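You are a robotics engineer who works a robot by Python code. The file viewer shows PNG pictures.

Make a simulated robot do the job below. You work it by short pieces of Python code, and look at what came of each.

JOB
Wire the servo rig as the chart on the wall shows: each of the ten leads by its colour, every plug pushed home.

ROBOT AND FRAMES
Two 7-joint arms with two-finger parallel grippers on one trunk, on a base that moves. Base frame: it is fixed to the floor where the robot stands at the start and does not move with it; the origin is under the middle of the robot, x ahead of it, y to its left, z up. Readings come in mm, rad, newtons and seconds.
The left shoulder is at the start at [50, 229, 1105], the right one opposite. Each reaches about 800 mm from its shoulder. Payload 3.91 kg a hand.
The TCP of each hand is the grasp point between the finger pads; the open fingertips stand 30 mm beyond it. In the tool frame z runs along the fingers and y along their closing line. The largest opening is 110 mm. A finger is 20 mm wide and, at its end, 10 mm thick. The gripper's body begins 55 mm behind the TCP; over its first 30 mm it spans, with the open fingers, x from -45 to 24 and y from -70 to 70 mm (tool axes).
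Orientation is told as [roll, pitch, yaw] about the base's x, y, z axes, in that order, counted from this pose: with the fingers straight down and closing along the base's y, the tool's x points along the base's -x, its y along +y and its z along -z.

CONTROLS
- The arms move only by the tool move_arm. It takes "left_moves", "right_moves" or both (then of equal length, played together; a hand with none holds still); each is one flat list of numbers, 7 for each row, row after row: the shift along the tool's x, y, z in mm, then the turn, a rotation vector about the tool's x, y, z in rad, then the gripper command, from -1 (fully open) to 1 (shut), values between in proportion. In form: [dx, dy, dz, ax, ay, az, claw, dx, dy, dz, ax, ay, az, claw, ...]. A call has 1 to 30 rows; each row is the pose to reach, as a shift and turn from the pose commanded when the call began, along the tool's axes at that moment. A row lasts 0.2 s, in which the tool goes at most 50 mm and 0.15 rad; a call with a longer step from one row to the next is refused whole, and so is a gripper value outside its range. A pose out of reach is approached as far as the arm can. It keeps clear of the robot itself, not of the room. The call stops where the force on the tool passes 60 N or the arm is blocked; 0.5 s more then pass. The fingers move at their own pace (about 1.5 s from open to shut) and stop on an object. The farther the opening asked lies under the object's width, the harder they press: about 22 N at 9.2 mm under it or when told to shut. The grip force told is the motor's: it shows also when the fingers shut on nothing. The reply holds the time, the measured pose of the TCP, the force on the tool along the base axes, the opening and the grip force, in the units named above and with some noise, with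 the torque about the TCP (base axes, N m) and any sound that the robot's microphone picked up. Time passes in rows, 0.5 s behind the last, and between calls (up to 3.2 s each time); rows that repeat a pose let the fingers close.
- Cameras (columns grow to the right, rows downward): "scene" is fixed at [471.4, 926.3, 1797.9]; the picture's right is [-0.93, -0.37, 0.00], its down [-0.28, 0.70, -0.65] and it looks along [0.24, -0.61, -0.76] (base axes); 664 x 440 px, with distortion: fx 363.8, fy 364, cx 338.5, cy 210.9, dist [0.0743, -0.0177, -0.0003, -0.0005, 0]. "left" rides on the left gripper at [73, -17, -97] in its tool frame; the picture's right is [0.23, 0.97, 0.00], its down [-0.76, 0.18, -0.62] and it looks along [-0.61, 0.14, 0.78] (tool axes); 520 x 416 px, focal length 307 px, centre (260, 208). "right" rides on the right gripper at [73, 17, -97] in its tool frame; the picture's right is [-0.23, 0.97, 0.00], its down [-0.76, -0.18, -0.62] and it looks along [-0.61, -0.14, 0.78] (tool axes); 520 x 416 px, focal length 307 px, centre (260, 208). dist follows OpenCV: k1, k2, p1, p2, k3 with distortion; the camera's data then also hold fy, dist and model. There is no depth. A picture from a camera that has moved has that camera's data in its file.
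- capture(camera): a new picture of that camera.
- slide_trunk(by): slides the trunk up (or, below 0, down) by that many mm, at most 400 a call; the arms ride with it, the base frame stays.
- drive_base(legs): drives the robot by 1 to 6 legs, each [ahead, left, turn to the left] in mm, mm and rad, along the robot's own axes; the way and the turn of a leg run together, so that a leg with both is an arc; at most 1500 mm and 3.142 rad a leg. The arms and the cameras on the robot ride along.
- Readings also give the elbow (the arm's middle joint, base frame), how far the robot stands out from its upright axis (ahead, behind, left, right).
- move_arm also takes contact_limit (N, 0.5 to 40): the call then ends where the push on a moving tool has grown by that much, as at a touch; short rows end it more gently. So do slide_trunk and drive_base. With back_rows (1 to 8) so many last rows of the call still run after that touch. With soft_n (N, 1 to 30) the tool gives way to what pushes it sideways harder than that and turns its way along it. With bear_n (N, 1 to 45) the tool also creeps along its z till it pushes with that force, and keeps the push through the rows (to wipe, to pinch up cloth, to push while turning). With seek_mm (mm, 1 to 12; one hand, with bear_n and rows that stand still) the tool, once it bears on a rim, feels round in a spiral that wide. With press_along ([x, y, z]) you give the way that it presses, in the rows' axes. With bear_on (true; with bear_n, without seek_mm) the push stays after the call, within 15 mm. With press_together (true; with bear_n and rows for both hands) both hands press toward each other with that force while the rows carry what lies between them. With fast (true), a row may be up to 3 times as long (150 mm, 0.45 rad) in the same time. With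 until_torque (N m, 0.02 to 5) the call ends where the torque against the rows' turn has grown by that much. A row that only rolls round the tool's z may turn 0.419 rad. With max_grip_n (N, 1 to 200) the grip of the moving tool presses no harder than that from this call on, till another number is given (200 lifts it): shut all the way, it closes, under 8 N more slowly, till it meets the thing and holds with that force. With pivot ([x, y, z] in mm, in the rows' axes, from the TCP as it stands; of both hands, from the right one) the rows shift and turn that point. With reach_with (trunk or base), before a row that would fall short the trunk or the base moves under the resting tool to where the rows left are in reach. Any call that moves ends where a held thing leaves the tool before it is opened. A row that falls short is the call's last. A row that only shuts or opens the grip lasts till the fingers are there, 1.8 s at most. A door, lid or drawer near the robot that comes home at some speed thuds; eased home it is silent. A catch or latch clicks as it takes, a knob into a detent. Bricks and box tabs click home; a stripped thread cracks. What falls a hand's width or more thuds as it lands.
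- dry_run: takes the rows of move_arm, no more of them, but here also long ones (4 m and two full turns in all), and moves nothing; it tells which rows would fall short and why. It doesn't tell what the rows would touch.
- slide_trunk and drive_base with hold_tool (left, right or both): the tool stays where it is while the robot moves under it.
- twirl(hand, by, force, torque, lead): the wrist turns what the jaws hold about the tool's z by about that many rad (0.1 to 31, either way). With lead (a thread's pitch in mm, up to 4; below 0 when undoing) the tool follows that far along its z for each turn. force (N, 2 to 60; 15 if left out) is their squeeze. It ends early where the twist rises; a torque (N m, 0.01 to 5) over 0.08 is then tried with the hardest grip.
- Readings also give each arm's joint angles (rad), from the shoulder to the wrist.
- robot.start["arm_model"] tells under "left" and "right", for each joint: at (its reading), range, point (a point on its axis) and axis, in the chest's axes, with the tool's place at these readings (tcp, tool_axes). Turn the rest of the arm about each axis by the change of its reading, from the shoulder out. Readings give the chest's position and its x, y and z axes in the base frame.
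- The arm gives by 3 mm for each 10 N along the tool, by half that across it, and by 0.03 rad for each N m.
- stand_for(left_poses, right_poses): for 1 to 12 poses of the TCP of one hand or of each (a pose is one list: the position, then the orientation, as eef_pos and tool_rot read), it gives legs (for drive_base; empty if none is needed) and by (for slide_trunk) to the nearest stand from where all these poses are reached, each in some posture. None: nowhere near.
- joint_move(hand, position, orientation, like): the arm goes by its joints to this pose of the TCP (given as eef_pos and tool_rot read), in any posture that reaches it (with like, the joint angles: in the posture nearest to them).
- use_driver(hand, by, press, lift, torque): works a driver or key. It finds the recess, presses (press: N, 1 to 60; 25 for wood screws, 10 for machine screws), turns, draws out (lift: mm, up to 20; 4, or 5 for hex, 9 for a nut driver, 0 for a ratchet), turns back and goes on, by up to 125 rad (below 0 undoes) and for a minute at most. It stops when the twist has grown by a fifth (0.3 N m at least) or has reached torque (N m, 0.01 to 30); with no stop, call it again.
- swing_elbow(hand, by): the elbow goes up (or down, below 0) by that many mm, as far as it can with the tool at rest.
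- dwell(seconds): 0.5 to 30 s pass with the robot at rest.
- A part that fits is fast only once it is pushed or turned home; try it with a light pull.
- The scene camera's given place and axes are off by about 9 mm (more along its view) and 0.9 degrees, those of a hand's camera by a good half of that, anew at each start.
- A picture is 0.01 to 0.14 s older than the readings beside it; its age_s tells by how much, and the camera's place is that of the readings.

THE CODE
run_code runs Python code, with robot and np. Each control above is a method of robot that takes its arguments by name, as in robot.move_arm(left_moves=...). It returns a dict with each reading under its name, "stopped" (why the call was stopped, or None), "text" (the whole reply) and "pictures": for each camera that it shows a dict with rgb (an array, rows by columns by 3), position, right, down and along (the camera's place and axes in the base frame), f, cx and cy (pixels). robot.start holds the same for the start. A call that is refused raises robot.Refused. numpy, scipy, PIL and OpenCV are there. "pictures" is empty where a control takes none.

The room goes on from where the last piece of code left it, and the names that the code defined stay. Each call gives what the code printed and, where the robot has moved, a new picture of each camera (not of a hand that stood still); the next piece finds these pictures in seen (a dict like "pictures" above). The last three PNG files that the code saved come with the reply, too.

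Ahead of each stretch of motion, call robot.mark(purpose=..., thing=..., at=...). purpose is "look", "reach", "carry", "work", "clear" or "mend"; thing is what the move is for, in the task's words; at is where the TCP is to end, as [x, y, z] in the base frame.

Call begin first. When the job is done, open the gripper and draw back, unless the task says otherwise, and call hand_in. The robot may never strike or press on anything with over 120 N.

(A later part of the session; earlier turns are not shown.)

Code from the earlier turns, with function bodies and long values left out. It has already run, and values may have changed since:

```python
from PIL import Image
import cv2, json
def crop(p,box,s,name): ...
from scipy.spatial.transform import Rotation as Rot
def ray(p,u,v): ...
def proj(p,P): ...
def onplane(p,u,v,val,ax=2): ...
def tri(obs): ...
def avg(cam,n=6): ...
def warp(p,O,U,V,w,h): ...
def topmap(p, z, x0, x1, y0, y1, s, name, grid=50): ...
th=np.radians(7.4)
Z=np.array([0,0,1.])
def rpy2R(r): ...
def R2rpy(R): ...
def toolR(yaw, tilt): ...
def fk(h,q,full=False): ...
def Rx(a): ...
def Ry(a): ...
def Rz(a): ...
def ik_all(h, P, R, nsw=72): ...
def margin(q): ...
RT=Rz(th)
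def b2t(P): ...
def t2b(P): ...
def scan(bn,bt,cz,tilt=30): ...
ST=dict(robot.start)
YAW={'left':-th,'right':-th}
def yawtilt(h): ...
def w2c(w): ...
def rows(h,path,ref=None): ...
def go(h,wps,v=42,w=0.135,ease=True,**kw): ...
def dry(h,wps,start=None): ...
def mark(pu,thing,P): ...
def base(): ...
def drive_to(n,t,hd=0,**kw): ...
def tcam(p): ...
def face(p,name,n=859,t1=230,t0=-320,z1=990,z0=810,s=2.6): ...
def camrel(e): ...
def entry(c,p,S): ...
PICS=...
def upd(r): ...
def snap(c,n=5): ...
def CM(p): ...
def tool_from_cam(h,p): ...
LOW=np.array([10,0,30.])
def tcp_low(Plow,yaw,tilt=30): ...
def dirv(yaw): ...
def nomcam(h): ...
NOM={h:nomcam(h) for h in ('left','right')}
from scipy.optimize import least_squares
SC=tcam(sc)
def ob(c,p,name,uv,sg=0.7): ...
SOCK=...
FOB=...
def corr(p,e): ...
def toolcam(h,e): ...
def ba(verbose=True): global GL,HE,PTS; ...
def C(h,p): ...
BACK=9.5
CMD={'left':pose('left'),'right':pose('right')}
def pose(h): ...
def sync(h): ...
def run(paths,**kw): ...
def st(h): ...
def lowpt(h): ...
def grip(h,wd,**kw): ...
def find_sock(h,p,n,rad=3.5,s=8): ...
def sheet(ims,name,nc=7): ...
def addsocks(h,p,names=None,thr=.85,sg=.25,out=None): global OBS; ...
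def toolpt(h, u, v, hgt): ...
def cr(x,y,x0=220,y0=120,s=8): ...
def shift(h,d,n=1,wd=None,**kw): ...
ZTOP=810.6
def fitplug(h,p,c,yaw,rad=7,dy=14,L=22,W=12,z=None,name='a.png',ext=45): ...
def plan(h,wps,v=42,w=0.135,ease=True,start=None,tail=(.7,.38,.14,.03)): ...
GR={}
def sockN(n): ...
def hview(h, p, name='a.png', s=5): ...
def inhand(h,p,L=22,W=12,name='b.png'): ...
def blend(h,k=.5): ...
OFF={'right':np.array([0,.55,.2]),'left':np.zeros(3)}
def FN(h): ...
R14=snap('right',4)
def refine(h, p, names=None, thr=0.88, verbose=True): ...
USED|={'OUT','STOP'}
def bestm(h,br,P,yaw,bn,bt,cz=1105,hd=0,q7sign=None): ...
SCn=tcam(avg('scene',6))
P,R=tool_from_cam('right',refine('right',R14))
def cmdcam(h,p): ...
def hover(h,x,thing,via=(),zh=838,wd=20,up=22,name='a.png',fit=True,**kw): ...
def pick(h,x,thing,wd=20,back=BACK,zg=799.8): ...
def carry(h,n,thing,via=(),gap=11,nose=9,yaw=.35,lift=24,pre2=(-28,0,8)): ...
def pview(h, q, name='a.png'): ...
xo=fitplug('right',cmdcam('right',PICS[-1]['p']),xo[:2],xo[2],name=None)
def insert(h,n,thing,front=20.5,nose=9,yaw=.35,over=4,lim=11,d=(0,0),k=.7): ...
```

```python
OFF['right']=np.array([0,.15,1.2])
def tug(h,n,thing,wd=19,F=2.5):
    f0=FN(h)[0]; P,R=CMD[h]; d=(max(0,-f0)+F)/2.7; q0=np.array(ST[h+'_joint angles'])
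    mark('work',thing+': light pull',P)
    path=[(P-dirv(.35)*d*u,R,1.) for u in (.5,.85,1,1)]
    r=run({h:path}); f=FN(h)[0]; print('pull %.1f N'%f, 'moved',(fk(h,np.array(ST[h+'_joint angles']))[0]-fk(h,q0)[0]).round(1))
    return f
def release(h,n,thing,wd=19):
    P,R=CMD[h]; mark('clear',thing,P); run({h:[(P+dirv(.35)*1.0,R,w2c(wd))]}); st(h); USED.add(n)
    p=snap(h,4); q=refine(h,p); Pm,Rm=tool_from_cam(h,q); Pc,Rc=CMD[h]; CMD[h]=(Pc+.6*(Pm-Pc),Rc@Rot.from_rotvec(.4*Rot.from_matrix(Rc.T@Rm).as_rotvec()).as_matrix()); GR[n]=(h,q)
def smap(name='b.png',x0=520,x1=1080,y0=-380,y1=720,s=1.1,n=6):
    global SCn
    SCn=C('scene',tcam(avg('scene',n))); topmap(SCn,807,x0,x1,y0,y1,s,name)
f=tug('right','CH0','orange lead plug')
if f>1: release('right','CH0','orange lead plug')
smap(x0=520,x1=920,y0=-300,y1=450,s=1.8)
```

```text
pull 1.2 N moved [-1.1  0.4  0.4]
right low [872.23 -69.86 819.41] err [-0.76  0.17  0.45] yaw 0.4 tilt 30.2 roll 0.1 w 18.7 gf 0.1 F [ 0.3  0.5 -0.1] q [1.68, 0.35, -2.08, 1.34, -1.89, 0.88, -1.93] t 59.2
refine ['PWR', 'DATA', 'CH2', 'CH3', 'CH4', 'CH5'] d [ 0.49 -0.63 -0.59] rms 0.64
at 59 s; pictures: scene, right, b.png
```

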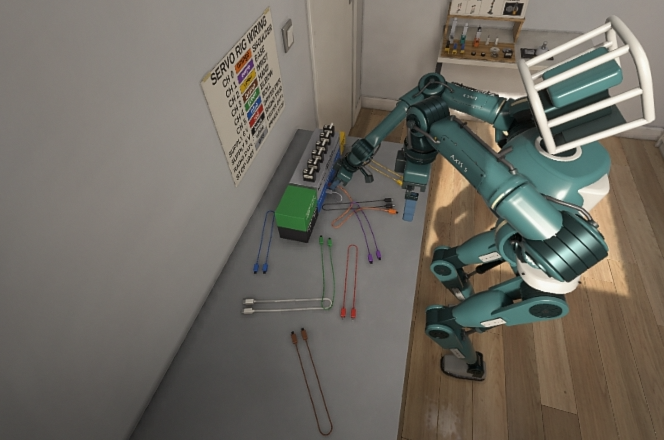

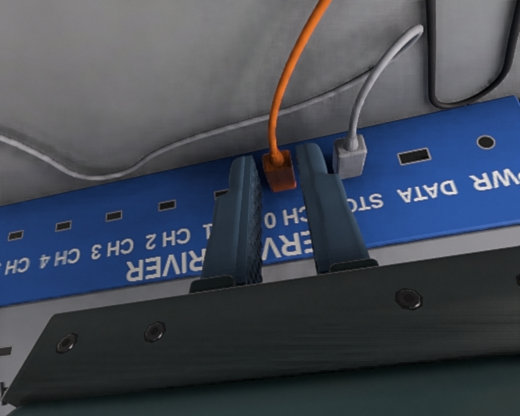

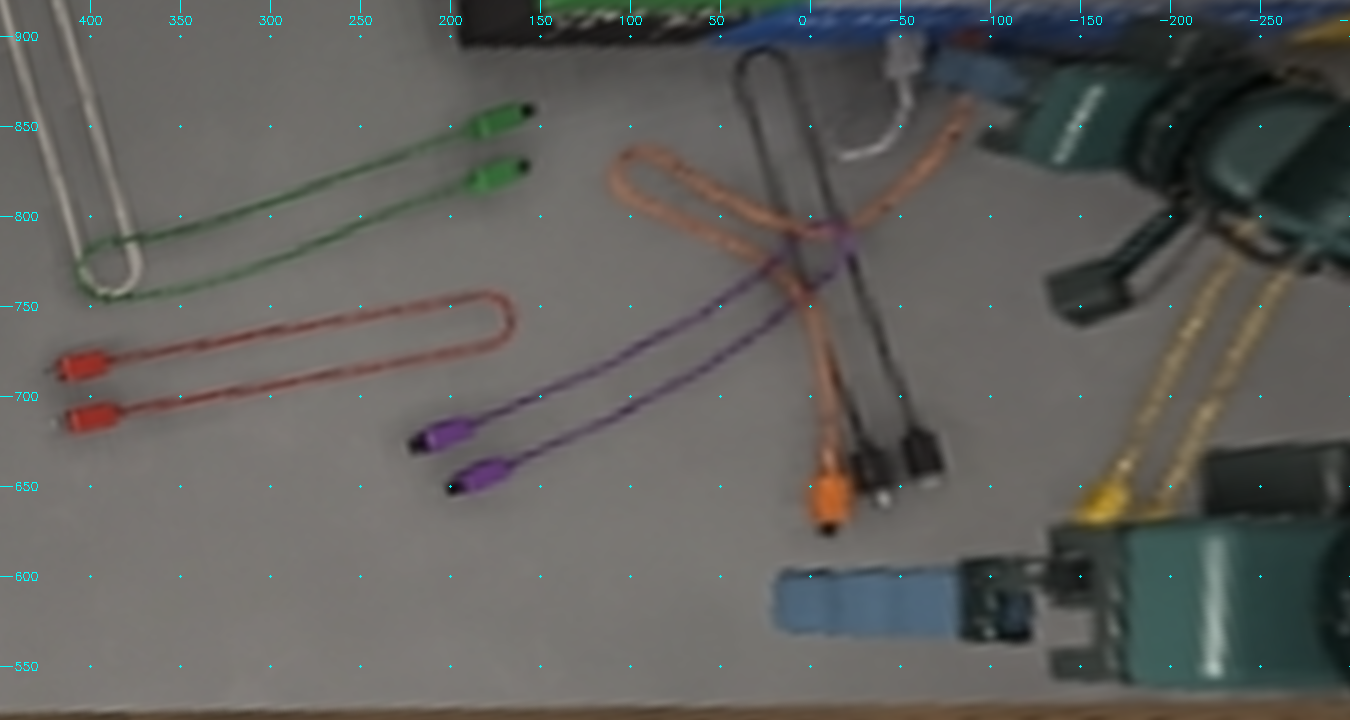

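```python
def chest(): return RT.T@np.array(ST['chest position']), RT.T@np.array(ST['chest axes']).T
def iks(h,P,R,n=48):
    c,A=chest(); return ik_all(h,A.T@(P-c),A.T@R,n)
def simj(h,q0,q1,n=9):
    c,A=chest()
    for u in np.linspace(0,1,n):
        P,R=fk(h,q0+u*(q1-q0)); P=c+A@P;R=A@R
        pts=[P+R@np.array(v) for v in ([10,20,30],[-10,-20,30],[10,-20,30],[-10,20,30],[95,30,-85],[95,0,-85],[-45,70,-55],[-45,-70,-55],[24,70,-55],[24,-70,-55])]
        print('  %.2f'%u,P.round(),'minz %.0f maxN %.0f'%(min(p[2] for p in pts),max(p[0] for p in pts)))
Pa=tcp_low([790,-50,900],0); Ra=toolR(0,np.radians(30))
qa=min(iks('right',Pa,Ra),key=lambda x:np.linalg.norm(x[0]-ST['right_joint angles']))[0]; print(qa)
Pb=tcp_low([660,174,880],113); Rb=toolR(np.radians(113),np.radians(30))
S_=[x for x in iks('right',Pb,Rb) if x[0][5]<0]
for x in S_: print(x[0],'%.2f'%margin(x[0]),x[1].round())
qb=min(S_,key=lambda x:np.linalg.norm((x[0]-qa)[:4])-margin(x[0]))[0]; print(qb); simj('right',qa,qb)
```

```text
[ 1.87  0.46 -2.    1.75 -1.9   1.11 -1.72]
[ 1.96 -0.05 -2.21  1.41  2.69 -0.74 -1.15] 0.17 [ 340. -197.  106.]
[ 1.89 -0.01 -2.11  1.41  2.52 -0.79 -1.05] 0.34 [ 347. -210.   88.]
[ 1.82  0.03 -2.01  1.41  2.36 -0.84 -0.96] 0.44 [ 353. -221.   67.]
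[ 1.74  0.07 -1.91  1.41  2.21 -0.91 -0.88] 0.47 [ 357. -230.   46.]
[ 1.66  0.09 -1.8   1.41  2.08 -0.98 -0.83] 0.49 [ 360. -237.   23.]
[ 1.58  0.1  -1.69  1.41  1.96 -1.06 -0.78] 0.50 [ 360. -241.   -1.]
[ 1.49  0.11 -1.58  1.41  1.85 -1.14 -0.75] 0.51 [ 359. -243.  -24.]
[ 1.41  0.1  -1.47  1.41  1.74 -1.22 -0.73] 0.51 [ 357. -242.  -48.]
[ 1.33  0.09 -1.36  1.41  1.64 -1.31 -0.72] 0.49 [ 352. -238.  -71.]
[ 1.24  0.07 -1.25  1.41  1.54 -1.39 -0.72] 0.47 [ 346. -232.  -94.]
[ 1.17  0.04 -1.15  1.41  1.44 -1.48 -0.73] 0.44 [ 339. -223. -114.]
[ 1.09  0.   -1.05  1.41  1.34 -1.57 -0.74] 0.40 [ 330. -212. -134.]
[ 1.02 -0.04 -0.95  1.41  1.24 -1.65 -0.76] 0.36 [ 320. -199. -151.]
[ 0.96 -0.1  -0.85  1.41  1.14 -1.73 -0.8 ] 0.28 [ 309. -185. -166.]
[ 0.9  -0.15 -0.76  1.41  1.03 -1.8  -0.84] 0.20 [ 297. -168. -179.]
[ 0.84 -0.22 -0.67  1.41  0.92 -1.88 -0.89] 0.13 [ 284. -150. -188.]
[ 0.79 -0.28 -0.58  1.41  0.8  -1.94 -0.95] 0.07 [ 271. -132. -195.]
[ 0.75 -0.36 -0.49  1.41  0.68 -2.   -1.02] 0.01 [ 258. -112. -199.]
[ 1.74  0.07 -1.91  1.41  2.21 -0.91 -0.88]
  0.00 [784. -50. 931.] minz 900 maxN 807
  0.12 [724.  31. 918.] minz 882 maxN 776
  0.25 [691. 109. 950.] minz 914 maxN 772
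  0.38 [700. 164. 998.] minz 969 maxN 780
  0.50 [ 741.  189. 1026.] minz 987 maxN 802
  0.62 [ 782.  188. 1015.] minz 959 maxN 832
  0.75 [788. 175. 971.] minz 935 maxN 834
  0.88 [745. 166. 924.] minz 887 maxN 796
  1.00 [663. 168. 911.] minz 880 maxN 746
at 59 s; pictures: none, as the robot has not moved
```

```python
def jmove(h,Plow,yaw,q,tilt=30):
    P=tcp_low(Plow,yaw,tilt); R=toolR(np.radians(yaw),np.radians(tilt))
    r=upd(robot.joint_move(hand=h,position=[float(v) for v in t2b(P)],orientation=[float(v) for v in R2rpy(RT@R)],like=[float(v) for v in q]))
    CMD[h]=(P,R); YAW[h]=np.radians(yaw); print(r['stopped'],[l for l in r['text'].split('\n') if not l.startswith(('time_s','left_','right_','trunk tr','robot x','stands out','chest '))]); st(h)
    if r['stopped']: sync(h)
    return r
l0=CMD['right'][0]+CMD['right'][1]@LOW
mark('clear','orange lead plug',tcp_low([760,-45,900],8))
r=go('right',[(tcp_low(l0+[-7,0,22],0),0,30),(tcp_low([760,-45,900],8),8,30)])
qa=np.array(ST['right_joint angles']); simj('right',qa,qb,5)
mark('reach','purple lead plug',Pb)
r=jmove('right',[660,174,880],113,qb)
p=cmdcam('right',snap('right',5)); topmap(C('right',p),810.6,600,740,110,260,4,'a.png',grid=20)
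```

```text
right low [761.44 -45.57 899.25] err [ 1.36 -0.56 -0.77] yaw 8.0 tilt 30.1 roll -0.0 w 18.7 gf 0.0 F [-0.6 -0.7 -0.2] q [1.94, 0.5, -2.06, 1.89, -1.9, 1.02, -1.76] t 61.0
  0.00 [754. -46. 931.] minz 900 maxN 781
  0.25 [671. 102. 951.] minz 914 maxN 751
  0.50 [ 730.  182. 1021.] minz 986 maxN 790
  0.75 [782. 170. 965.] minz 930 maxN 828
  1.00 [663. 169. 909.] minz 878 maxN 746
None []
right low [661.4  172.47 878.52] err [ 1.37 -1.57 -1.48] yaw 112.9 tilt 30.0 roll -0.1 w 18.7 gf 0.1 F [0.2 0.2 0.9] q [1.67, 0.09, -1.82, 1.41, 2.1, -0.96, -0.83] t 66.4
at 66 s; pictures: scene, right, a.png
```

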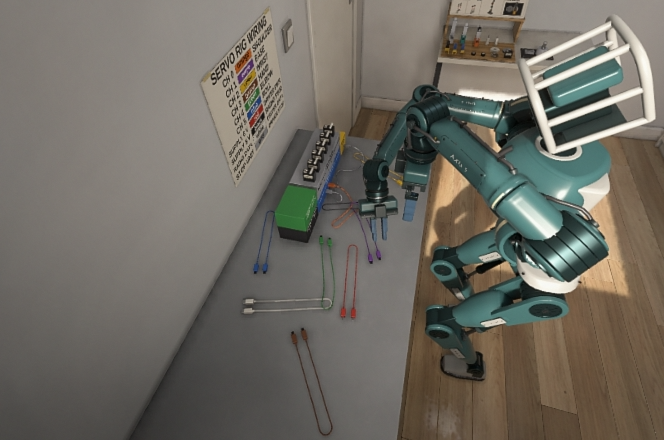

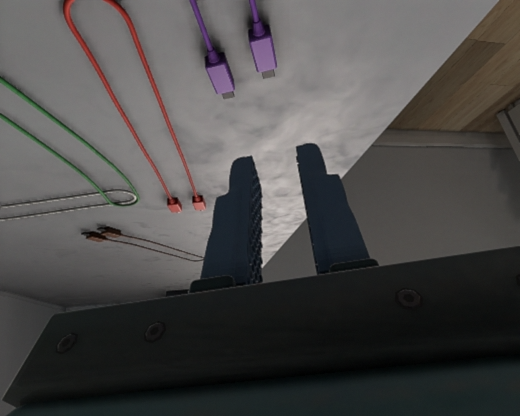

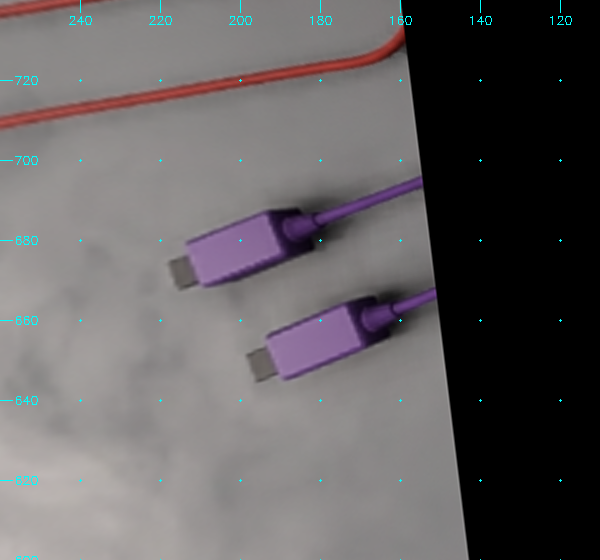

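```python
blend('right',.6); p=cmdcam('right',PICS[-1]['p'])
x=fitplug('right',p,[678,200],109,name='b.png',ext=30); XP2=fitplug('right',p,[655,181],112,name=None)
if pick('right',x,'purple lead plug',back=9):
    carry('right','CH1','purple lead plug to CH 1',via=[([745,30,862],55)])
```

```text
plug [679.1  200.   111.27] score 3.49
plug [655.   179.8  112.52] score 3.27
right low [683.03 192.14 800.16] err [0.82 0.51 0.35] yaw 111.7 tilt 30.1 roll 0.2 w 18.7 gf 0.2 F [ 0.9  0.6 -0.8] q [1.52, -0.02, -1.87, 1.19, 2.08, -0.92, -0.94] t 68.5
right low [682.03 193.29 800.71] err [-0.29  1.61  0.9 ] yaw 111.1 tilt 30.1 roll 0.1 w 12.2 gf 22.0 F [ 0.1 -0.   0.5] q [1.52, -0.02, -1.88, 1.2, 2.07, -0.91, -0.93] t 69.1
grasp z 800.3
right low [ 855.61 -103.76  821.34] err [-0.67 -0.53  1.9 ] yaw 0.5 tilt 30.1 roll -0.3 w 12.2 gf 22.5 F [-0.1 -0.1  0. ] q [1.74, 0.45, -2.13, 1.47, 1.23, -0.86, 1.24] t 72.9
refine ['DATA', 'CH3', 'CH4', 'CH5'] d [-0.1   0.45 -0.8 ] rms 0.53
true low [ 855.5  -103.24  820.51] cmd [ 856.25 -103.1   819.43]
at 73 s; pictures: scene, right, b.png, a.png
```

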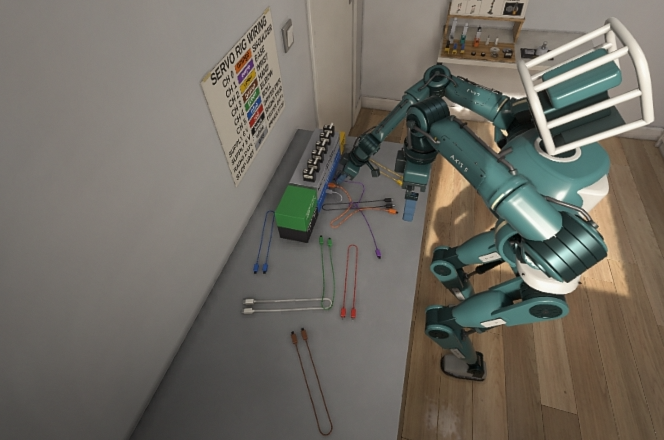

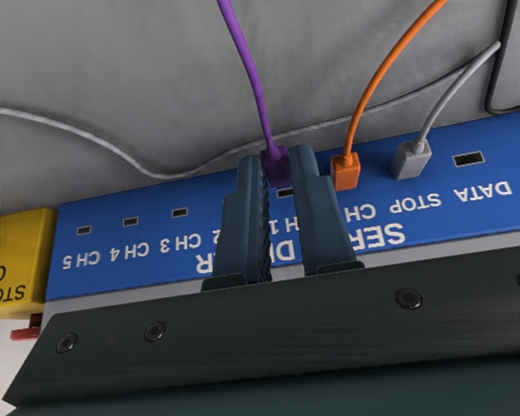

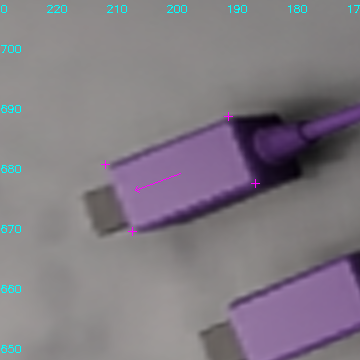

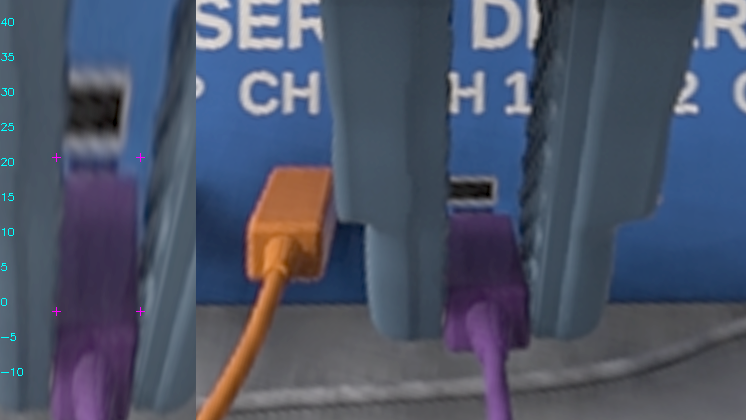

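```python
def tug(h,n,thing,F=3):
    f0=FN(h)[0]; P,R=CMD[h]; d=(max(0,-f0)+F)/2.5; q0=np.array(ST[h+'_joint angles'])
    mark('work',thing+': light pull',P)
    r=run({h:[(P-dirv(.35)*d*u,R,1.) for u in (.5,.85,1,1)]}); f=FN(h)[0]
    print('pull %.1f N'%f, 'moved',(fk(h,np.array(ST[h+'_joint angles']))[0]-fk(h,q0)[0]).round(1)); return f
def finish(h,n,thing,**kw):
    ok=insert(h,n,thing+' into '+n,**kw)
    if not ok: print('NO SNAP'); return False
    f=tug(h,n,thing)
    if f<1: print('WEAK PULL'); return False
    release(h,n,thing); return True
GR['right']['z']=800.8
ok=finish('right','CH1','purple lead plug',front=19.5)
smap(x0=520,x1=920,y0=-300,y1=450,s=1.5)
```

```text
>> ['heard: snap']
right low [ 876.55 -102.31  819.91] err [-2.36  0.8   0.  ] yaw 0.5 tilt 29.8 roll -0.3 w 12.2 gf 21.7 F [-8.9 -0.7  1.1] q [1.71, 0.41, -2.11, 1.35, 1.3, -0.85, 1.14] t 75.1
refine ['DATA', 'CH2', 'CH3', 'CH4', 'CH5'] d [-1.23 -0.84  0.45] rms 0.42
home expected [ 875.05 -103.01  819.93] true-home [ 0.28 -0.09  0.42]
pull 2.2 N moved [-1.5  0.4 -0.6]
right low [ 875.47 -103.26  818.79] err [ 0.19 -0.24 -1.14] yaw 0.5 tilt 30.0 roll -0.0 w 18.8 gf 0.1 F [ 0.2  0.2 -0.3] q [1.72, 0.41, -2.12, 1.37, 1.29, -0.83, 1.15] t 76.8
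refine ['DATA', 'CH2', 'CH3', 'CH4', 'CH5'] d [-0.56 -0.05  1.13] rms 0.52
at 77 s; pictures: scene, right, a.png, b.png
```

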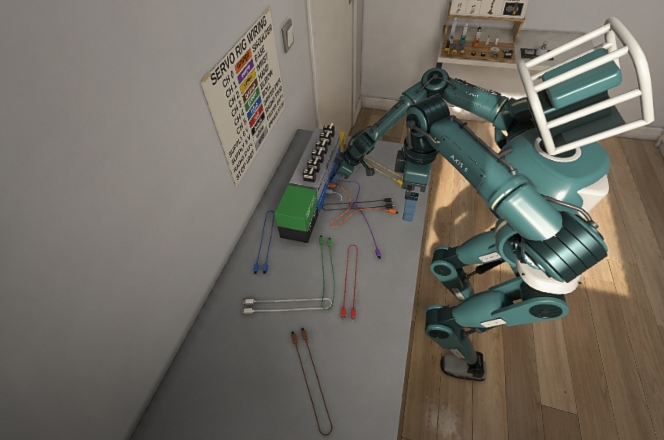

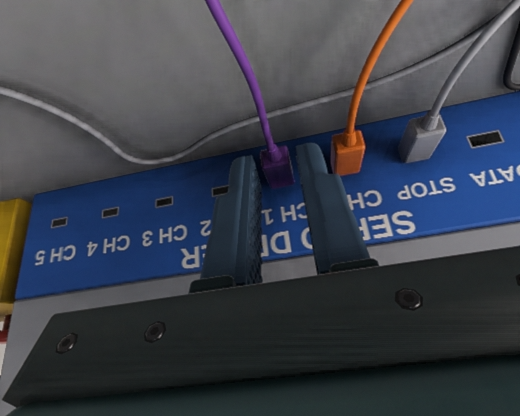

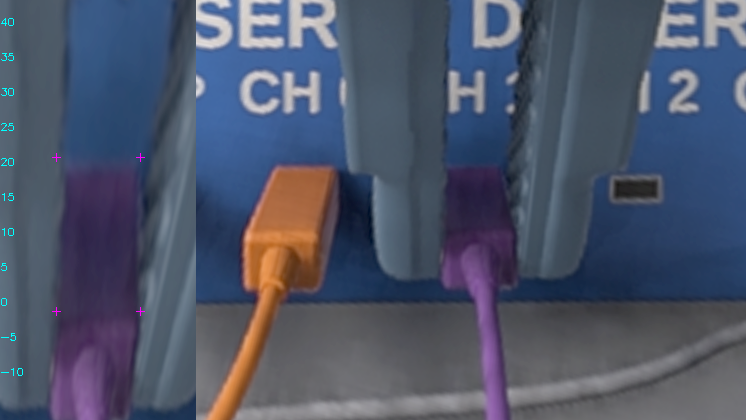

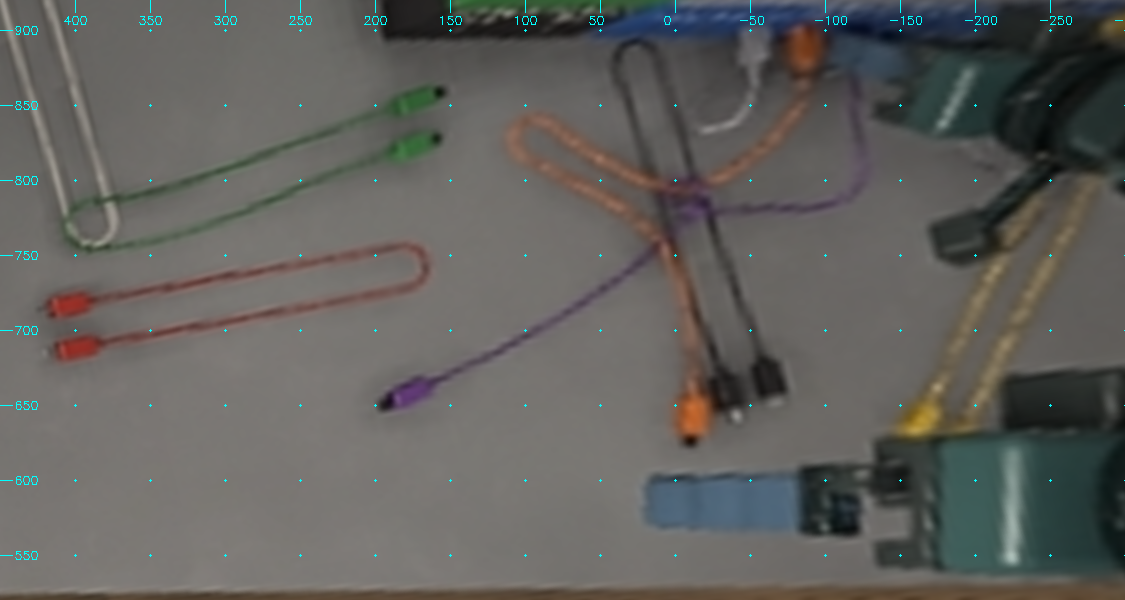

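```python
x=hover('right',[640.2,-163.1,150.7],'yellow lead plug',via=[([780,-125,868],50)],name='b.png',ext=30)
if x is not None and np.hypot(x[0]-640.2,x[1]+163.1)<4 and pick('right',x,'yellow lead plug',back=9.3,zg=799.6):
    carry('right','CH2','yellow lead plug to CH 2',via=[([735,-150,858],75)])
```

```text
right low [ 649.75 -166.41  838.55] err [1.18 1.35 0.57] yaw 150.7 tilt 29.9 roll -0.1 w 18.8 gf 0.1 F [-0.9  0.2 -0.2] q [1.59, 0.83, -1.85, 1.61, 2.08, -1.48, -1.94] t 81.9
plug [ 639.9  -163.6   149.43] score 3.49
right low [ 647.95 -167.49  799.99] err [-0.04  0.77  0.39] yaw 149.5 tilt 29.9 roll -0.2 w 19.3 gf 0.2 F [ 1.3 -0.7  0.8] q [1.51, 0.82, -1.86, 1.57, 2.04, -1.41, -1.97] t 83.3
right low [ 649.9  -167.34  800.82] err [1.95 0.9  1.22] yaw 149.4 tilt 30.0 roll -0.2 w 11.7 gf 22.4 F [-0.8  0.1 -0.2] q [1.51, 0.82, -1.86, 1.57, 2.04, -1.41, -1.96] t 83.8
grasp z 800.3
right low [ 855.68 -135.76  819.52] err [-0.66  0.44  0.11] yaw 0.4 tilt 29.8 roll 0.1 w 11.7 gf 22.5 F [0.1 0.9 0.6] q [1.7, 0.55, -2.06, 1.49, 1.2, -0.87, 1.16] t 88.7
refine ['CH4', 'CH5'] d [-0.12 -0.7  -0.51] rms 0.43
true low [ 855.54 -136.47  818.99] cmd [ 856.44 -136.28  819.43]
at 89 s; pictures: scene, right, b.png, a.png
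```

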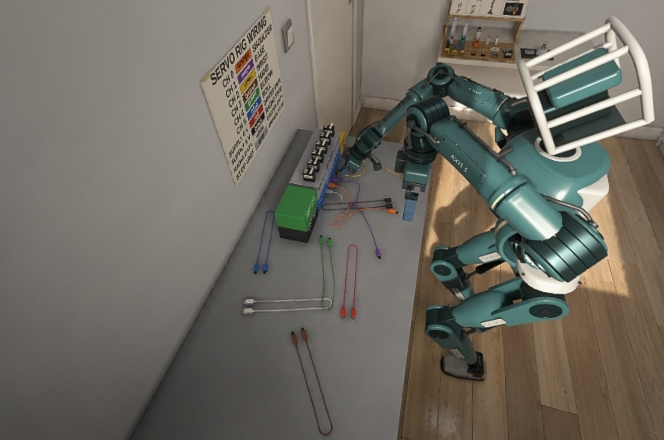

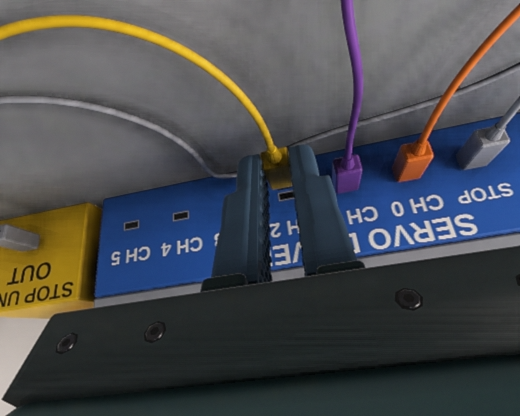

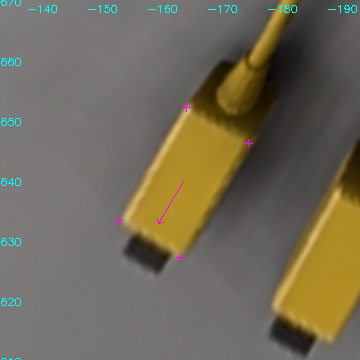

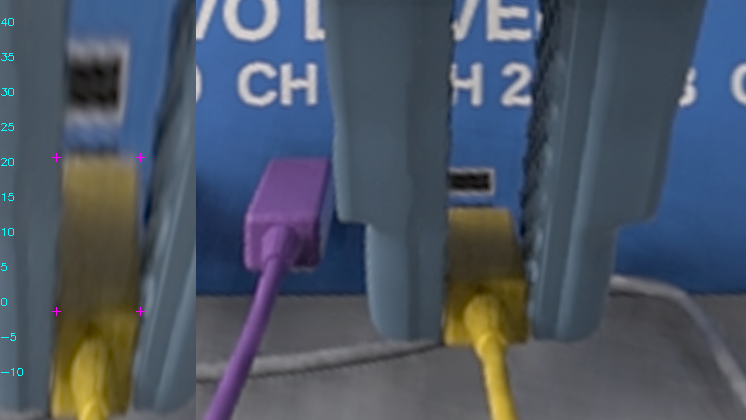

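```python
ok=finish('right','CH2','yellow lead plug',front=20.6)
q=C('right',GR['right_pre'])
ims=[]
for n in ('OUT','CH1','CH0','STOP'):
    P=PTS[n]; im=warp(q,[P[0]+8,P[1]+18,P[2]+4.4],[0,-1/7,0],[-1/7,0,0],252,350).copy()
    for x in (0,-2,-24): cv2.line(im,(0,int((8-x)*7)),(20,int((8-x)*7)),(255,0,255),1); cv2.line(im,(232,int((8-x)*7)),(252,int((8-x)*7)),(255,0,255),1)
    ims.append(im)
sheet(ims,'b.png',4)
```

```text
>> ['heard: snap']
right low [ 874.2  -135.6   818.65] err [-3.66  0.51 -0.73] yaw 0.3 tilt 29.5 roll 0.1 w 11.7 gf 21.8 F [-8.  -0.6  0.1] q [1.68, 0.51, -2.06, 1.38, 1.27, -0.85, 1.07] t 91.1
refine ['CH3', 'CH4', 'CH5'] d [ 1.06 -0.73  0.81] rms 0.41
home expected [ 874.14 -136.2   819.43] true-home [ 1.15 -0.14  0.07]
pull 2.9 N moved [-1.5  0.6 -0.6]
right low [ 873.95 -136.53  818.81] err [-0.8  -0.35 -0.63] yaw -0.1 tilt 30.0 roll 0.1 w 18.9 gf 0.0 F [-0.8  1.3 -0.5] q [1.68, 0.51, -2.06, 1.39, 1.25, -0.85, 1.1] t 92.7
refine ['CH4', 'CH5'] d [0.93 0.01 0.45] rms 0.42
at 93 s; pictures: scene, right, a.png, b.png
```

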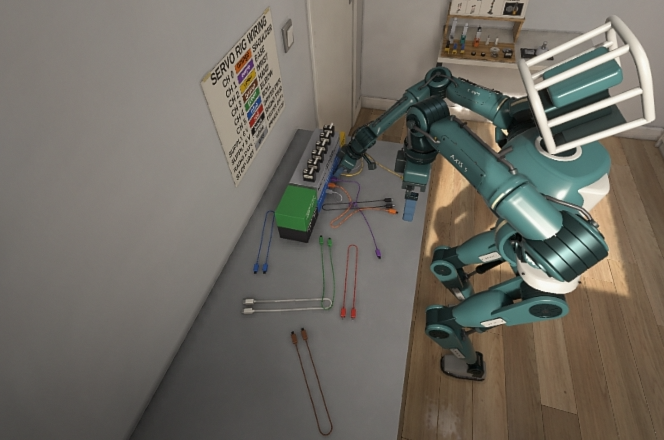

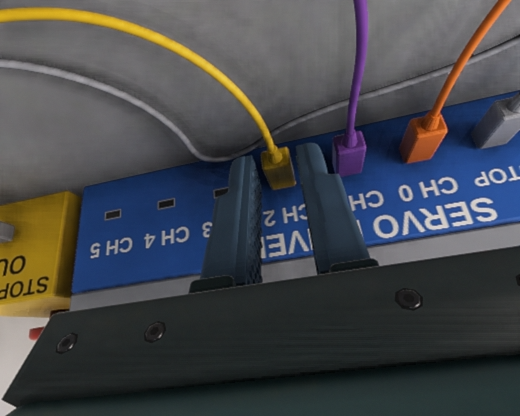

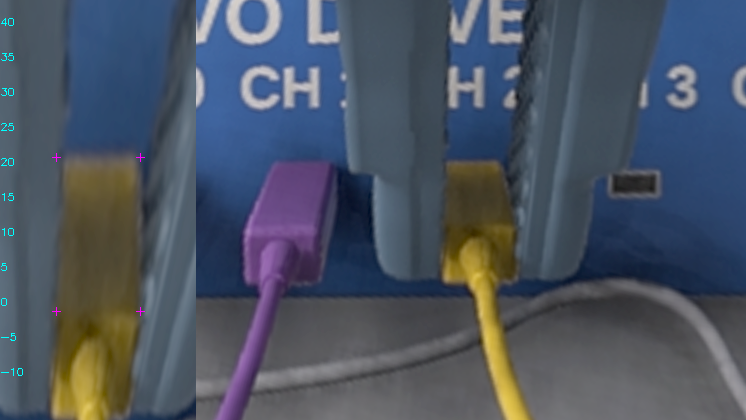

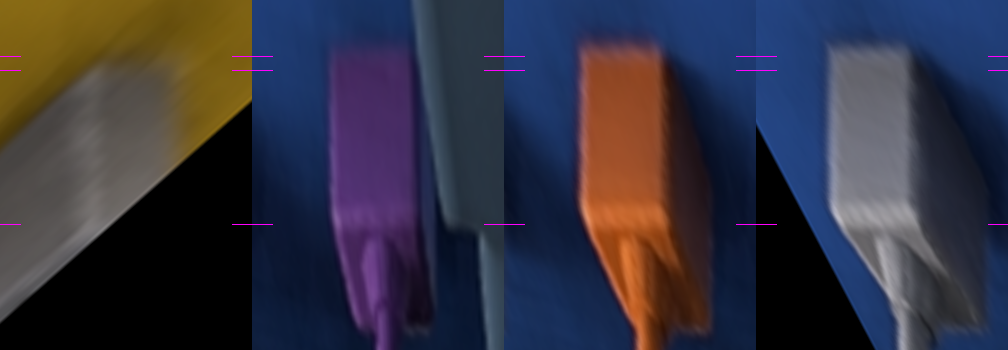

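```python
a=Image.fromarray(SC['rgb']).crop((470,230,560,400)).resize((450,850),Image.LANCZOS); b=Image.fromarray(SCn['rgb']).crop((405,230,495,400)).resize((450,850),Image.LANCZOS)
Image.fromarray(np.hstack([np.array(a),np.array(b)])).save('a.png')
def knee(uv0,uv1):
    f=lambda X: np.r_[proj(C('scene',SC),RT.T@(np.array([-.7,-.6,0])+X))[0]-uv0, proj(SCn,np.array([241.5,40,0])+X)[0]-uv1]
    s=least_squares(f,[180,130,500]); return s.x,s.fun
print(knee([485.5,320],[426,324]))
```

```text
(array([201.14, 141.  , 404.61]), array([ 0.42,  1.26, -0.61, -1.21]))
at 93 s; pictures: a.png
```

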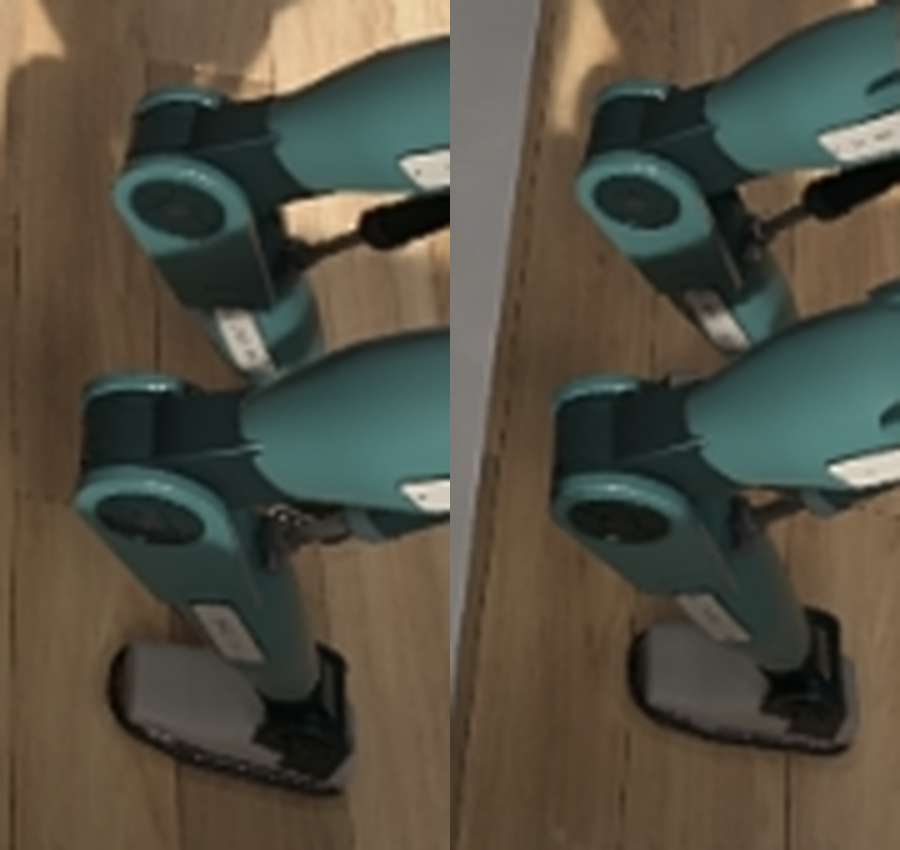

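```python
def drive_to(n,t,hd=0,**kw):
    x,y,a=ST['robot x, y, heading']; c,A=chest(); cb=t2b(c); x,y=(x+2*cb[0])/3,(y+2*cb[1])/3; a=np.arctan2(A[1,0],A[0,0])+th
    d=t2b([n,t,0])-[x,y,0]; da=th+np.radians(hd)-a; l=Rz(-(a+da/2))@d
    r=upd(robot.drive_base(legs=[[float(l[0]),float(l[1]),float(da)]],**kw))
    for h in YAW:
        YAW[h]+=0 if kw.get('hold_tool') in (h,'both') else da; sync(h)
    c,A=chest(); print('chest',c,'hd %.1f'%np.degrees(np.arctan2(A[1,0],A[0,0])),r['stopped']); return r
l0=CMD['right'][0]+CMD['right'][1]@LOW
wp=[(tcp_low(l0+[-7,0,22],0),0,30),(tcp_low([760,-200,910],20),20,30),(tcp_low([600,-290,990],45),45,25)]
mark('clear','yellow lead plug',wp[-1][0]); r=go('right',wp)
mark('reach','green lead plug',[630,134,1215]); r=drive_to(285,-100)
wp=[([690,70,1075],0,52,100)]; dry('left',wp)
mark('look','chart, supply rows',wp[0][0]); r=go('left',wp)
L2=snap('left',8)
Image.fromarray(warp(C('left',L2),[1112,230,1230],[0,-1/1.6,0],[0,0,-1/1.6],880,420)).save('a.png')
```

```text
right low [ 598.51 -292.17  989.51] err [ 0.3  -0.22 -0.06] yaw 44.9 tilt 25.1 roll -0.2 w 18.9 gf 0.1 F [ 0.1 -0.3  0.4] q [2.22, 1.64, -1.88, 2.22, 1.82, -1.44, -0.16] t 95.7
chest [ 284.39  -99.96 1108.6 ] hd 0.0 None
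every row is in reach
left low [ 708.33   68.57 1046.63] err [ 0.89 -1.41 -2.  ] yaw 0.4 tilt 51.9 roll -0.3 w 100.1 gf 0.1 F [-0.9  0.4 -0.1] q [-0.46, 2.39, 0.81, 2.51, 1.14, -1.09, 1.81] t 100.2
at 100 s; pictures: scene, right, left, a.png
```

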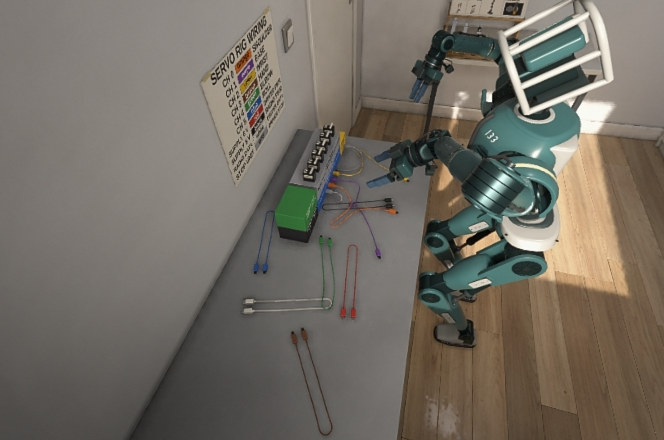

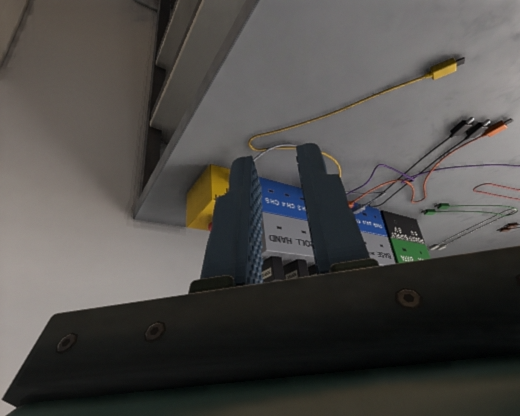

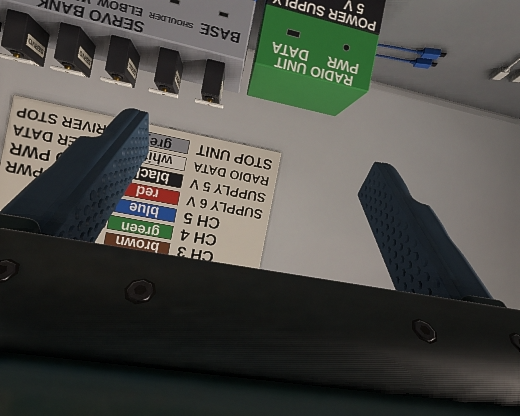

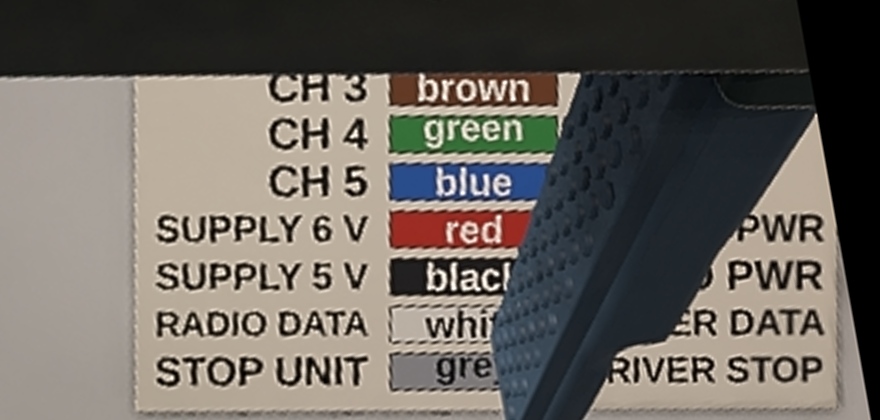

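```python
blend('left',.4)
x=hover('left',[822.9,174.3,-72],'green lead plug',via=[([770,160,935],-35,38)],up=0,name='b.png',ext=45,zh=842)
L3=PICS[-1]['p']; crop(L3,(180,130,330,210),7,'a.png')
```

```text
left low [820.34 183.52 841.46] err [ 0.38  0.29 -0.56] yaw -71.8 tilt 30.2 roll -0.1 w 20.8 gf 0.1 F [-0.2 -0.2 -0.4] q [-1.17, 2.27, 0.69, 1.45, 2.51, -0.8, -1.24] t 103.4
plug [822.8  176.5  -71.48] score 2.93
at 103 s; pictures: scene, left, b.png, a.png
```

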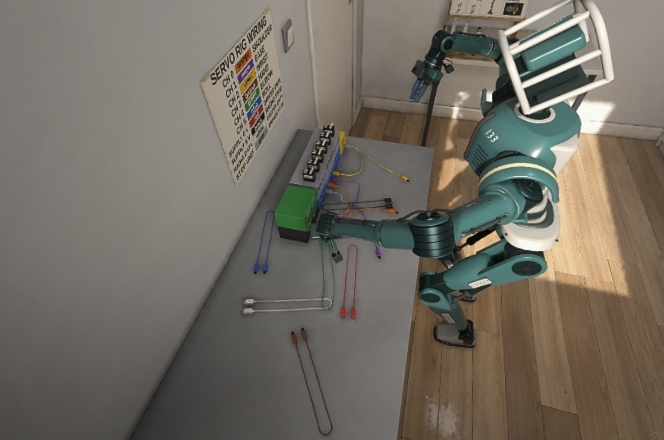

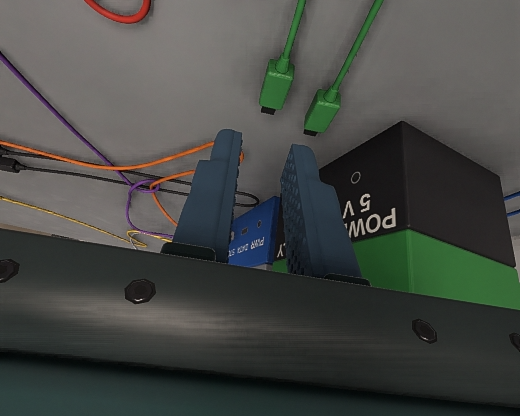

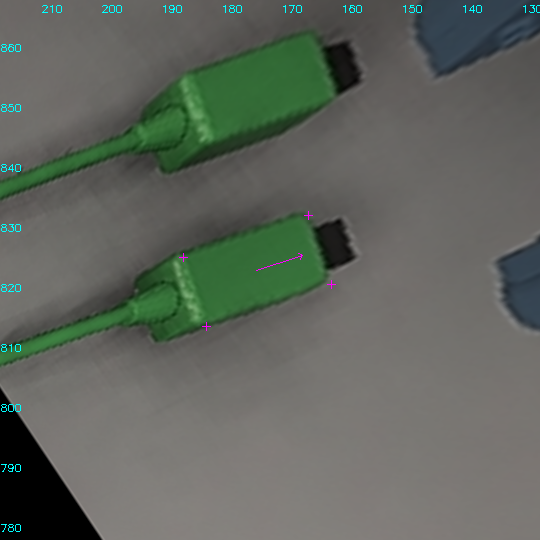

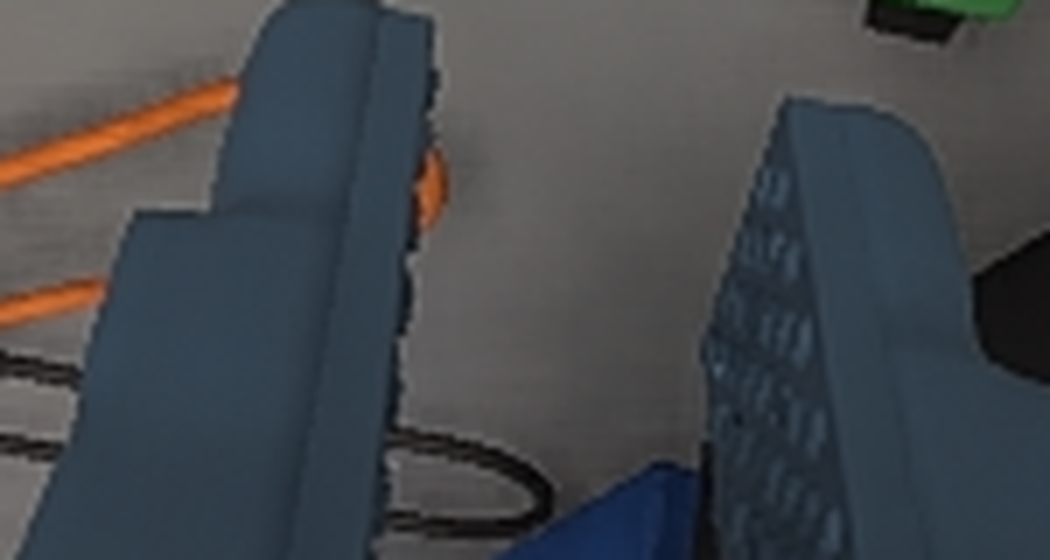

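```python
tg=dict(green=([820,185,800],-72),greenfar=([850,183,800],-65),mid=([790,0,860],-35),CH4=([878,-202,819],0),ELBOW=([878,-78,884],0),black=([668,-33,800],-162),V5=([878,157,819],0),red=([689,389,801],99),V6=([878,97,819],0))
for k,(P,y) in tg.items():
    S_=[x for x in iks('left',tcp_low(P,y),toolR(np.radians(y),np.radians(30)),72) if x[0][5]<0]
    o=k
    for f in (lambda q:q[1]>1.57,lambda q:q[1]<=1.57):
        s_=[x for x in S_ if f(x[0])]
        o+=' | '+('%.2f %s'%(margin(max(s_,key=lambda x:margin(x[0]))[0]),max(s_,key=lambda x:margin(x[0]))[0]) if s_ else '--')
    print(o)
dry('left',[(tcp_low([820,185,800],-72),-72,30),(tcp_low([790,0,860],-35),-35,30),(tcp_low([878,-202,819],0),0,30)])
FOB+=[('left',1,-1,20.8,179.57+433/7,129.57+19/7),('left',1,1,20.8,179.57+786/7,129.57+99/7)]
ims=[]; print(addsocks('left',L2,['RPWR','RDATA','BASE','SHOULDER'],out=ims,thr=.8)); print(addsocks('left',L3,['V5','PWR','DATA'],out=ims,thr=.8)); sheet(ims,'a.png')
```

```text
green | -- | 0.94 [ 1.24  1.   -1.45  1.4   1.87 -1.07 -1.01]
greenfar | -- | 0.97 [ 1.26  0.94 -1.46  1.32  1.84 -1.03 -0.9 ]
mid | -- | 0.59 [ 1.02  0.67 -1.07  1.92  0.97 -1.36  0.47]
CH4 | -- | 0.24 [ 1.38 -0.16 -1.6   0.96  0.92 -1.26  1.24]
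ELBOW | -- | 0.66 [ 1.55  0.26 -1.64  1.42  1.07 -1.3   1.25]
black | -- | 0.64 [ 1.52  0.45 -1.86  1.55  2.05 -1.37 -1.85]
V5 | -- | 0.91 [ 1.38  0.85 -1.6   1.61  1.02 -1.05  0.91]
red | 0.22 [-0.93  2.3   0.21  1.76  1.48 -1.08  2.48] | 0.47 [ 1.66  1.22 -2.05  1.76  1.13 -1.54  2.35]
V6 | -- | 0.91 [ 1.42  0.71 -1.66  1.6   0.99 -1.09  1.06]
left hand would fall short: row 7, 8, 9, 10, 11, 12, 13, 14, 15 (row 7: joint 1, 2 at its end (1 is at the shoulder); short by 17.0 mm and 0.052 rad; another posture of the arm reaches the last pose; with reach_with the robot looks for a place from which the rows are in reach)
{'RPWR': array([895.26, 156.39, 888.65]), 'RDATA': array([895.6 ,  96.4 , 889.02]), 'BASE': array([896.03,  21.87, 889.3 ])}
{'V5': array([895.24, 160.21, 825.14])}
at 103 s; pictures: scene, a.png
```

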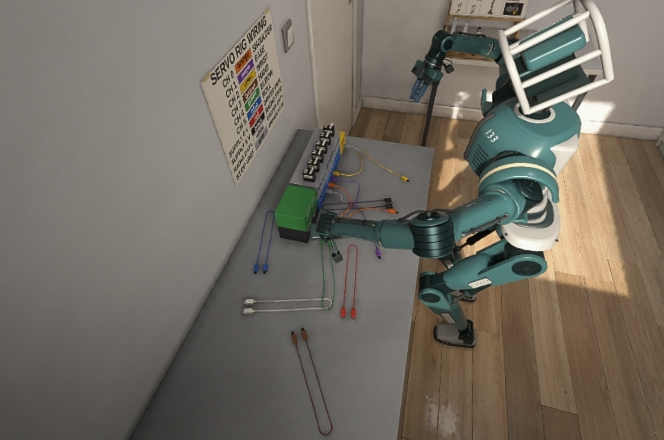

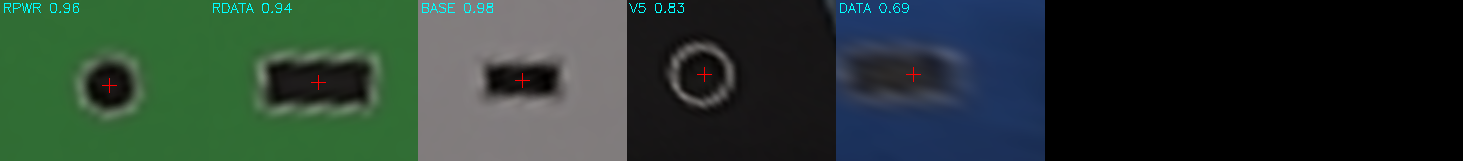

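```python
def simj(h,q0,q1,n=9,pr=True):
    c,A=chest(); Ps=[];mz=1e9;mn=0
    for u in np.linspace(0,1,n):
        P,R=fk(h,q0+u*(q1-q0)); P=c+A@P;R=A@R; Ps.append(P)
        pts=[P+R@np.array(v) for v in ([10,20,30],[-10,-20,30],[10,-20,30],[-10,20,30],[95,30,-85],[95,-30,-85],[-45,70,-55],[-45,-70,-55],[24,70,-55],[24,-70,-55])]
        mz=min(mz,min(p[2] for p in pts)); mn=max(mn,max(p[0] for p in pts))
        if pr: print('  %.2f'%u,P.round(),'minz %.0f maxN %.0f'%(min(p[2] for p in pts),max(p[0] for p in pts)))
    Ps=np.array(Ps); d=Ps[-1]-Ps[0]; t=np.clip((Ps-Ps[0])@d/(d@d+1e-9),0,1); dev=np.linalg.norm(Ps-Ps[0]-t[:,None]*d,axis=1).max()
    return round(dev),round(mz),round(mn)
R72=toolR(np.radians(-72),np.radians(30))
for A_ in ([760,260,930],[720,330,930],[700,380,930],[740,400,920]):
    Sa=[x[0] for x in iks('left',tcp_low(A_,-72),R72,72) if x[0][5]<0 and x[0][1]>1.57]
    if not Sa: print(A_,'none'); continue
    qa=min(Sa,key=lambda q:q[1])
    for B_ in ([790,215,890],[770,260,900]):
        Sb=[x[0] for x in iks('left',tcp_low(B_,-72),R72,72) if x[0][5]<0 and x[0][1]<1.57 and margin(x[0])>.3]
        qb=max(Sb,key=lambda q:q[1]); print(A_,B_,qa,qb,simj('left',qa,qb,21,False))
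```

```text
[760, 260, 930] [790, 215, 890] [-0.99  1.89  0.88  1.59  2.21 -1.17 -1.11] [ 1.49  1.17 -1.54  1.56  1.96 -1.2  -0.96] (117, 866, 858)
[760, 260, 930] [770, 260, 900] [-0.99  1.89  0.88  1.59  2.21 -1.17 -1.11] [ 1.63  1.27 -1.69  1.55  2.04 -1.23 -1.07] (121, 879, 838)
[720, 330, 930] [790, 215, 890] [-1.13  1.69  1.13  1.56  2.11 -1.37 -1.22] [ 1.49  1.17 -1.54  1.56  1.96 -1.2  -0.96] (58, 862, 858)
[720, 330, 930] [770, 260, 900] [-1.13  1.69  1.13  1.56  2.11 -1.37 -1.22] [ 1.63  1.27 -1.69  1.55  2.04 -1.23 -1.07] (48, 877, 838)
[700, 380, 930] [790, 215, 890] [-0.89  1.64  0.9   1.45  2.12 -1.45 -1.35] [ 1.49  1.17 -1.54  1.56  1.96 -1.2  -0.96] (54, 860, 858)
[700, 380, 930] [770, 260, 900] [-0.89  1.64  0.9   1.45  2.12 -1.45 -1.35] [ 1.63  1.27 -1.69  1.55  2.04 -1.23 -1.07] (43, 875, 838)
[740, 400, 920] [790, 215, 890] [-1.11  1.8   0.99  1.21  2.23 -1.42 -1.49] [ 1.49  1.17 -1.54  1.56  1.96 -1.2  -0.96] (69, 850, 858)
[740, 400, 920] [770, 260, 900] [-1.11  1.8   0.99  1.21  2.23 -1.42 -1.49] [ 1.63  1.27 -1.69  1.55  2.04 -1.23 -1.07] (63, 867, 838)
at 103 s; pictures: none, as the robot has not moved
```

```python
mark('reach','green lead plug (shoulder turned over on the way)',tcp_low([790,215,890],-72))
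r=go('left',[(tcp_low([725,320,935],-72),-72,30)])
qa=np.array(ST['left_joint angles']); qb=np.array([1.49,1.17,-1.54,1.56,1.96,-1.2,-0.96]); z=simj('left',qa,qb,21,False); print(z)
if z[0]<140 and z[1]>845:
    r=jmove('left',[790,215,890],-72,qb); blend('left',.6)
    L4=snap('left',6); ims=[]; print(addsocks('left',L4,['V5','V6','PWR','RPWR'],out=ims,thr=.8)); 
    if ims: sheet(ims,'a.png')
```

```text
left low [724.97 319.12 934.7 ] err [ 0.   -0.77 -0.32] yaw -72.3 tilt 30.2 roll -0.1 w 20.8 gf 0.0 F [-0.2  0.1 -1.1] q [-0.65, 1.79, 0.54, 1.57, 2.25, -1.27, -1.26] t 105.4
(61, 865, 858)
None []
left low [791.6  213.53 890.35] err [ 1.68 -1.4   0.34] yaw -72.0 tilt 30.1 roll -0.2 w 20.8 gf 0.0 F [-0.9 -0.4  0.2] q [1.42, 1.17, -1.44, 1.55, 1.93, -1.23, -0.94] t 109.7
{'V5': array([895.25, 157.71, 824.27]), 'PWR': array([895.98,  30.51, 824.28]), 'RPWR': array([895.25, 158.14, 889.27])}
at 110 s; pictures: scene, left, a.png
```

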